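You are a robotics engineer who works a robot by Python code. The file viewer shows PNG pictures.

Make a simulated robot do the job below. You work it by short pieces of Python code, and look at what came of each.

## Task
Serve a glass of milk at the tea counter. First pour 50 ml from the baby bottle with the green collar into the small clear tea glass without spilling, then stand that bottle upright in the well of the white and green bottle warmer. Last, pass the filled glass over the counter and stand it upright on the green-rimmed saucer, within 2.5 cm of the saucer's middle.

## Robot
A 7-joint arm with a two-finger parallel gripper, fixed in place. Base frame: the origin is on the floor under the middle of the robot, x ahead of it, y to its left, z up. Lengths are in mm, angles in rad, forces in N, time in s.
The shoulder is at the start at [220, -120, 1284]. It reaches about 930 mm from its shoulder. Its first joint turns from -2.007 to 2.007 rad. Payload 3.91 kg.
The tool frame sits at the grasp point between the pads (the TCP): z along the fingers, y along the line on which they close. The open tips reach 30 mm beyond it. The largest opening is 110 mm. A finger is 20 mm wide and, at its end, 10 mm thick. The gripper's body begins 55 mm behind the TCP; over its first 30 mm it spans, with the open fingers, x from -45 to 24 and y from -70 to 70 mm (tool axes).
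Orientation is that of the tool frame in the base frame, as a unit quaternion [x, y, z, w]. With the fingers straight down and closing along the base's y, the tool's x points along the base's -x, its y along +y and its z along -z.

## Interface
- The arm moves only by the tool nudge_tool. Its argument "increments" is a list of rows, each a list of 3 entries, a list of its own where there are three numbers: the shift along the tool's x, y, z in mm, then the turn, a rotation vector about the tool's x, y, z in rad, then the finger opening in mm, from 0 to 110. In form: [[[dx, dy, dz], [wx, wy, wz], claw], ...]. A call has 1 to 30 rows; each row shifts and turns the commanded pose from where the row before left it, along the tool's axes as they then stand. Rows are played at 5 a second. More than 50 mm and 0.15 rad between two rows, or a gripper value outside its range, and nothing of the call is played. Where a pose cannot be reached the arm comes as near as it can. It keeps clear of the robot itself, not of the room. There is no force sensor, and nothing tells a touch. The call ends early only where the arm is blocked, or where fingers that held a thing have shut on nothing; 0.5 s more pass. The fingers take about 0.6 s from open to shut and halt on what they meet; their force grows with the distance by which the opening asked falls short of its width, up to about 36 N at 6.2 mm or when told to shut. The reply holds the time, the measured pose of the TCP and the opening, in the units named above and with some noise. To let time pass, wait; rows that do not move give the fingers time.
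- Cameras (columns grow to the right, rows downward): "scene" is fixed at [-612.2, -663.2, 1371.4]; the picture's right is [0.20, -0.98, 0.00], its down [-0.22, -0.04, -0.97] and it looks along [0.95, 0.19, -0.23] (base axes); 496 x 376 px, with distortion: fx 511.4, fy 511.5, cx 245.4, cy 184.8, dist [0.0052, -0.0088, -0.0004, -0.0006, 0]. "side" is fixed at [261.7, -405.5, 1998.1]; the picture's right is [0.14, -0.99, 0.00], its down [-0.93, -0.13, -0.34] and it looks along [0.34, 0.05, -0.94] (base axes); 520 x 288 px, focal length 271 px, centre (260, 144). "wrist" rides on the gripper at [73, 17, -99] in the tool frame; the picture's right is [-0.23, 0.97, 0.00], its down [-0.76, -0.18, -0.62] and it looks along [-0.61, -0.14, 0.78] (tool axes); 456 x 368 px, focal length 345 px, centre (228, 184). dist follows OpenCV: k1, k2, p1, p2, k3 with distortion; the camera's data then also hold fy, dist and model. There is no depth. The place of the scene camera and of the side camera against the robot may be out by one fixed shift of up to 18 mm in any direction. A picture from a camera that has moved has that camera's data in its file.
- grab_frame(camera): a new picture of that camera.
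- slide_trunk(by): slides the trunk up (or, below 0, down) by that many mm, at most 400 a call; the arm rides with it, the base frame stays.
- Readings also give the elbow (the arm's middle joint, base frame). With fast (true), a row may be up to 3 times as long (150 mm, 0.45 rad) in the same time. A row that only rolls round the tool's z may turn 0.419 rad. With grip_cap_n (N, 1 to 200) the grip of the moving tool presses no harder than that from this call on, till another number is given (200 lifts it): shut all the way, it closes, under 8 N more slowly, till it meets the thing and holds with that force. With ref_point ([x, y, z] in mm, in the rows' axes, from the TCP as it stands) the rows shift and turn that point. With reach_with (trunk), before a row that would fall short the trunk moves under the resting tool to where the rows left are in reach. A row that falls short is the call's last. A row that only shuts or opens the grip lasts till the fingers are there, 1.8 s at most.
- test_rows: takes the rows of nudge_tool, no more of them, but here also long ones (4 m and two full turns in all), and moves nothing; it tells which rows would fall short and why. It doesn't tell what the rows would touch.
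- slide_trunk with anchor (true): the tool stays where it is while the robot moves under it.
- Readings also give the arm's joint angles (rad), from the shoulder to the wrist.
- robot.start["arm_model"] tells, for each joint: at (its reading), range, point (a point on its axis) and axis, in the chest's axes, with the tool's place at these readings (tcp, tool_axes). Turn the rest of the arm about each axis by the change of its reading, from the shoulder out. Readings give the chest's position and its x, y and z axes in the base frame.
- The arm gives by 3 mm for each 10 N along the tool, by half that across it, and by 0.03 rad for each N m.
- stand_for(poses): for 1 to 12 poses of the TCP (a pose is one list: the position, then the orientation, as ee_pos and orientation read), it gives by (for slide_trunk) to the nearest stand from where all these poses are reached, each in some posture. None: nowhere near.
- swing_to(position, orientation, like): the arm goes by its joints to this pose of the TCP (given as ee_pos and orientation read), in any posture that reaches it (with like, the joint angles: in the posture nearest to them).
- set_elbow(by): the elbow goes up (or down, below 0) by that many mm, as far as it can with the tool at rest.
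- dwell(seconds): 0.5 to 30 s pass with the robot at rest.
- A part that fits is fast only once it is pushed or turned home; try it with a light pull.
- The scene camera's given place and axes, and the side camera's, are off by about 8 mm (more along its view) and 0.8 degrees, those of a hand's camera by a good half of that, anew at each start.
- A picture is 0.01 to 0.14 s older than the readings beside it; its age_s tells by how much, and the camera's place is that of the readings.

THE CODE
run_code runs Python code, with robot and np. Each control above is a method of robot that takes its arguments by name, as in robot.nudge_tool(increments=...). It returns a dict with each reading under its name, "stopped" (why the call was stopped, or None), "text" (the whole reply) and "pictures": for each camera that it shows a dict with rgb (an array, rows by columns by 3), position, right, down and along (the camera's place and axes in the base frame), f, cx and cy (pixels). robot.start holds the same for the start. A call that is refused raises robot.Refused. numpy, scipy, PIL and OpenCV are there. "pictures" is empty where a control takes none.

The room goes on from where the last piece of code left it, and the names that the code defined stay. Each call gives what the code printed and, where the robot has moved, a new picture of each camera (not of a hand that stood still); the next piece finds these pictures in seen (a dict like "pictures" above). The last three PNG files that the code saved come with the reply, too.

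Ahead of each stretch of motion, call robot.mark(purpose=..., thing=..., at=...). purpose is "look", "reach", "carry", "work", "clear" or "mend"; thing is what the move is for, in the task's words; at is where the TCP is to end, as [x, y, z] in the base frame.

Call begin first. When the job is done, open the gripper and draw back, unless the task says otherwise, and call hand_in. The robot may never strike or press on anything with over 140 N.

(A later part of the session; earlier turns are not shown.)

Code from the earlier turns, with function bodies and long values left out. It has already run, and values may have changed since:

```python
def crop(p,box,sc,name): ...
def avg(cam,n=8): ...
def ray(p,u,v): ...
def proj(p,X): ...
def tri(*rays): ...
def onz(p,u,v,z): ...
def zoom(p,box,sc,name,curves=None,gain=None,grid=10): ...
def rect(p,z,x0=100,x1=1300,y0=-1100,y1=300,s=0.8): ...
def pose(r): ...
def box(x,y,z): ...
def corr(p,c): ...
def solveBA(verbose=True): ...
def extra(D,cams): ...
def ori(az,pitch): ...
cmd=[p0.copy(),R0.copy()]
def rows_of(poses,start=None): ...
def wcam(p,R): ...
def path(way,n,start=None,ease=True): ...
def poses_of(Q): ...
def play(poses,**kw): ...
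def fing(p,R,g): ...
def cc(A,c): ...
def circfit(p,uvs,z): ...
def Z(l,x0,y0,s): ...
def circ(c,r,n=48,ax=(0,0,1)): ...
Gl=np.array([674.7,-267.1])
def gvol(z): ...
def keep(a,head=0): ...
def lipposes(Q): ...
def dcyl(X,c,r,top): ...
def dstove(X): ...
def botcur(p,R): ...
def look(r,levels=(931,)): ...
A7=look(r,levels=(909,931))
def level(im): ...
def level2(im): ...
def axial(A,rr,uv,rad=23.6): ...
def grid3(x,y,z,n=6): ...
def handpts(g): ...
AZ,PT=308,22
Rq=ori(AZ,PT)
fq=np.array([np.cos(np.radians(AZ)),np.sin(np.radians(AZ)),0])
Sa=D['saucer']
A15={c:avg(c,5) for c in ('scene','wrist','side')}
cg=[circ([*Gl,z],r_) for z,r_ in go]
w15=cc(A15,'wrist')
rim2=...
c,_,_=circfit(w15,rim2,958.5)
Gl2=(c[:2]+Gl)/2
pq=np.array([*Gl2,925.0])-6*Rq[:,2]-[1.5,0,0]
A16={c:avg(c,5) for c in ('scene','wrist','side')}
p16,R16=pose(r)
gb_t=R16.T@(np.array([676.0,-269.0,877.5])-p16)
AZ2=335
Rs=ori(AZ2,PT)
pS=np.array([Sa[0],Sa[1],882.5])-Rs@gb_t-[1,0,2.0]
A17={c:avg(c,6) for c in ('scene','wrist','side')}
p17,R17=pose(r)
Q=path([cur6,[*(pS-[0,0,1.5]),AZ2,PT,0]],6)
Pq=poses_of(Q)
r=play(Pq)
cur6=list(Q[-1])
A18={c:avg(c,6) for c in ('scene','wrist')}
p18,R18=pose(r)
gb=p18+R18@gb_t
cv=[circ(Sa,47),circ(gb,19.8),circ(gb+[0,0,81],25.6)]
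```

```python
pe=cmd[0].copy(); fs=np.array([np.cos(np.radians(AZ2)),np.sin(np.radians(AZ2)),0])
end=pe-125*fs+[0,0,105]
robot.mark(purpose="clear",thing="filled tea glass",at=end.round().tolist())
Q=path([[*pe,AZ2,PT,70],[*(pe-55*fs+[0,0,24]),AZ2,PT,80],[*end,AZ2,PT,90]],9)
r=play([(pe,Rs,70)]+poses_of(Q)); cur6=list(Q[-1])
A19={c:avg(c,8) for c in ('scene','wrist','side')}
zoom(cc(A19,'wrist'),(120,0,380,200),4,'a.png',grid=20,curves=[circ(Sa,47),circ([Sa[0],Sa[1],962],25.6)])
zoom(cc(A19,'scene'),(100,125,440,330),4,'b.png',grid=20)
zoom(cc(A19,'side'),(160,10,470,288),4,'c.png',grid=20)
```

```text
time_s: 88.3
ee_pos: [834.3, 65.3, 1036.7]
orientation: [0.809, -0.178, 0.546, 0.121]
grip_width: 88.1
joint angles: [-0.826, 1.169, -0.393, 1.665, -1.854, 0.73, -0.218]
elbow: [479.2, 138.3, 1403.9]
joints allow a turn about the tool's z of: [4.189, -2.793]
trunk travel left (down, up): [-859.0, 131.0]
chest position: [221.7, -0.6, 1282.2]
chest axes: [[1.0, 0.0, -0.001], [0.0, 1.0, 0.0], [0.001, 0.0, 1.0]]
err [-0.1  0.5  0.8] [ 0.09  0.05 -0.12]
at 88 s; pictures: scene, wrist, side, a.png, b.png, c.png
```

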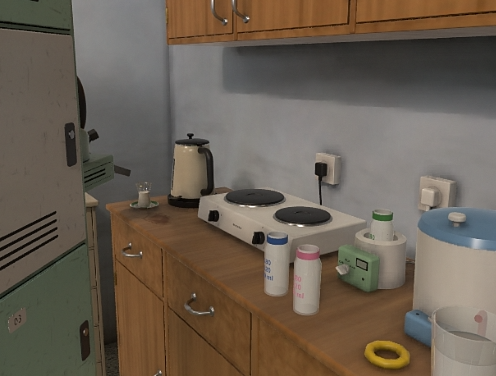

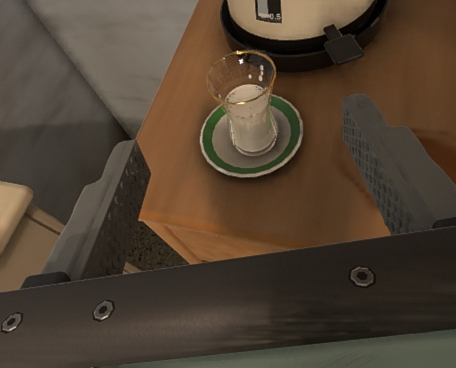

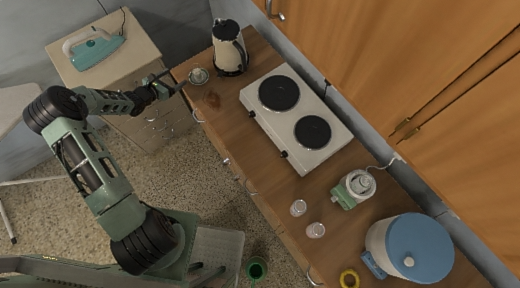

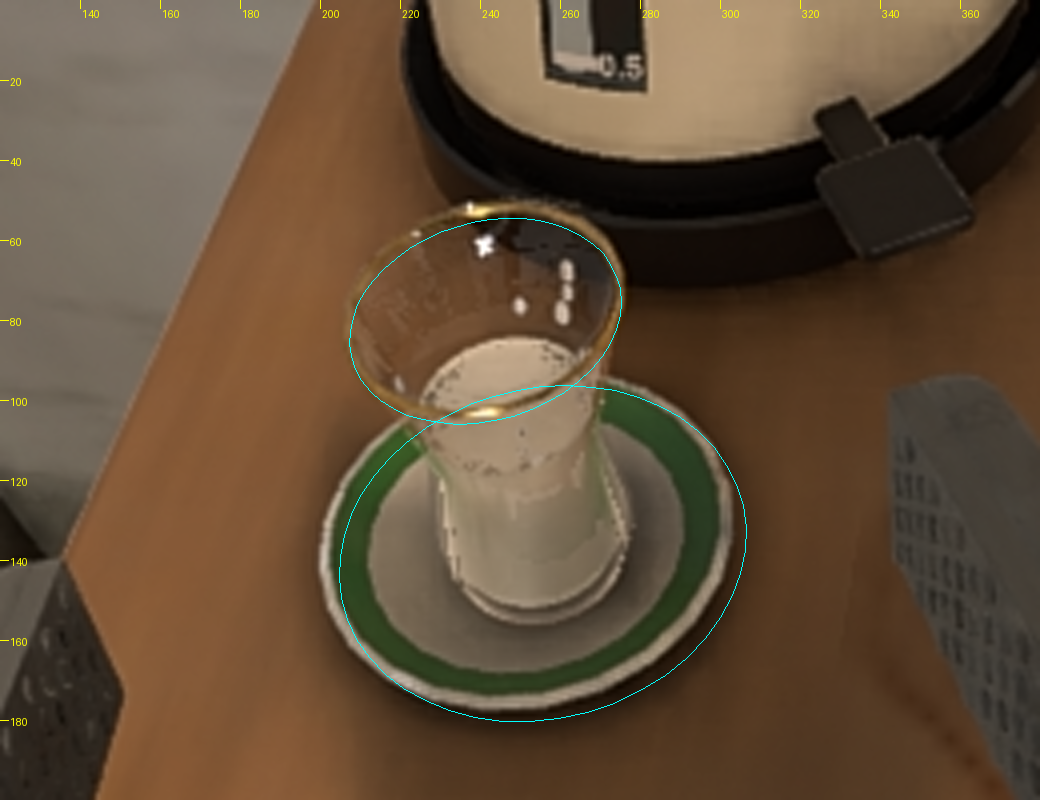

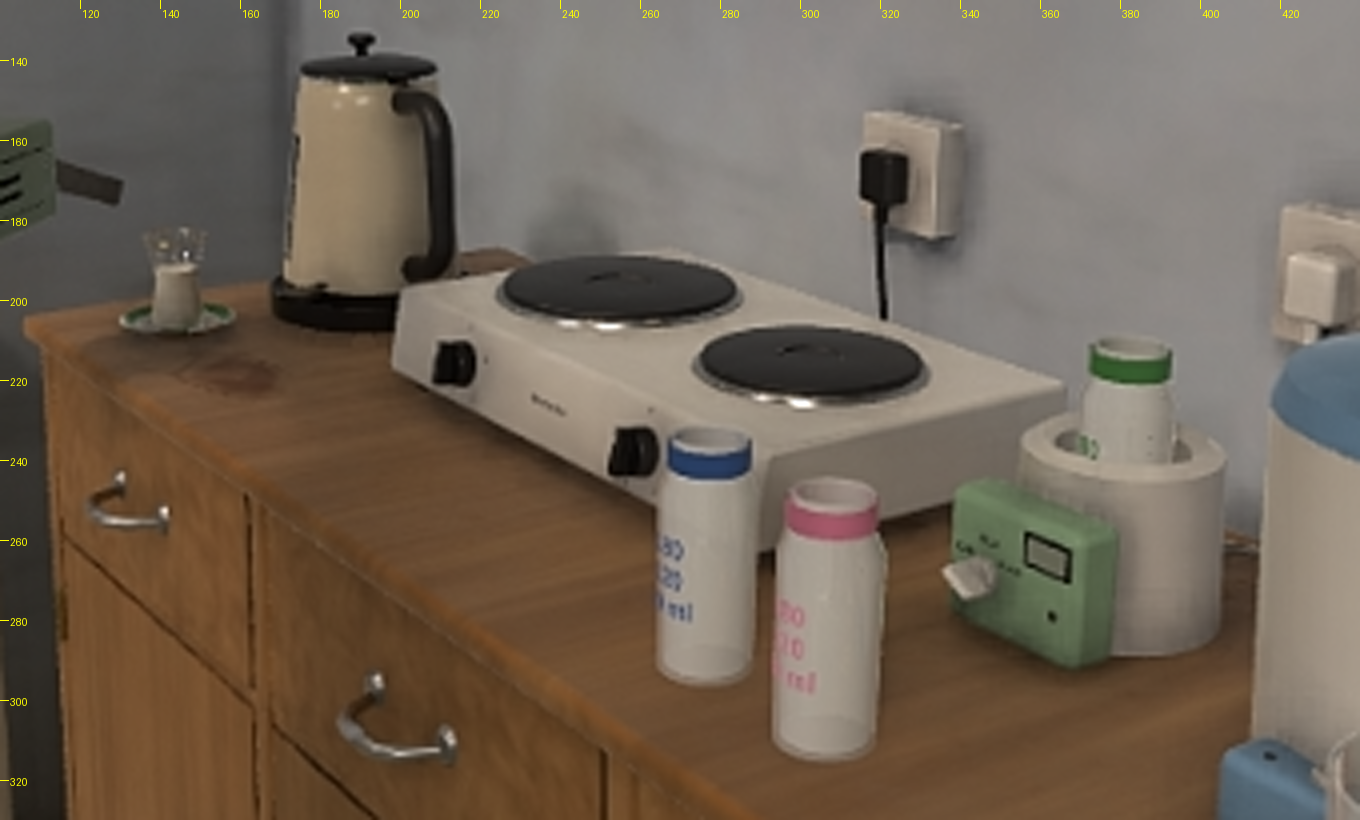

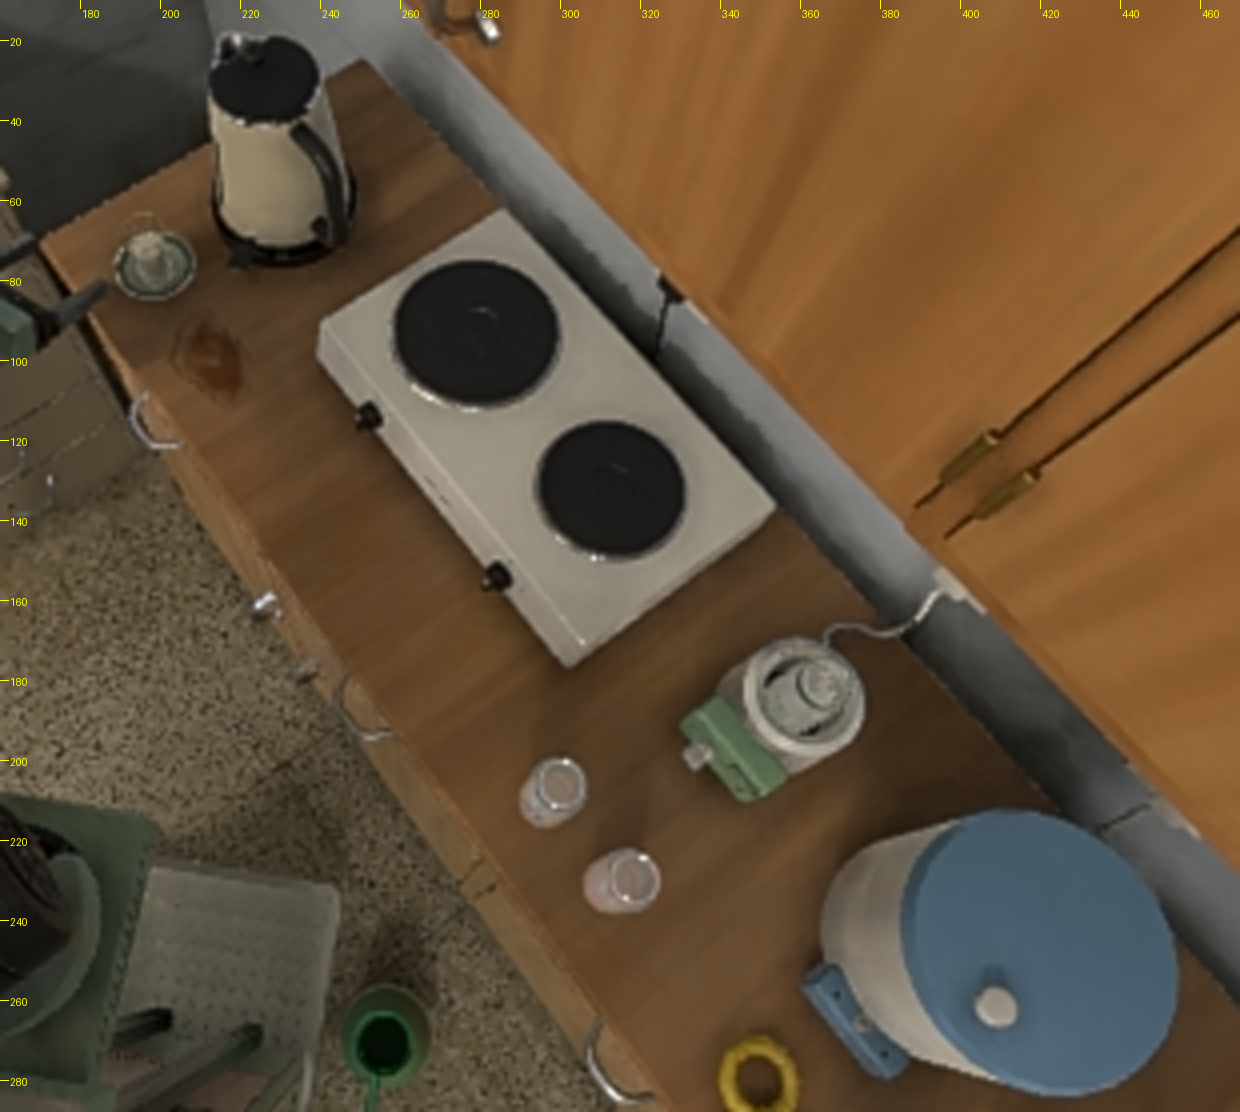

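Request:
hand_in()

```text
Handed in.
```

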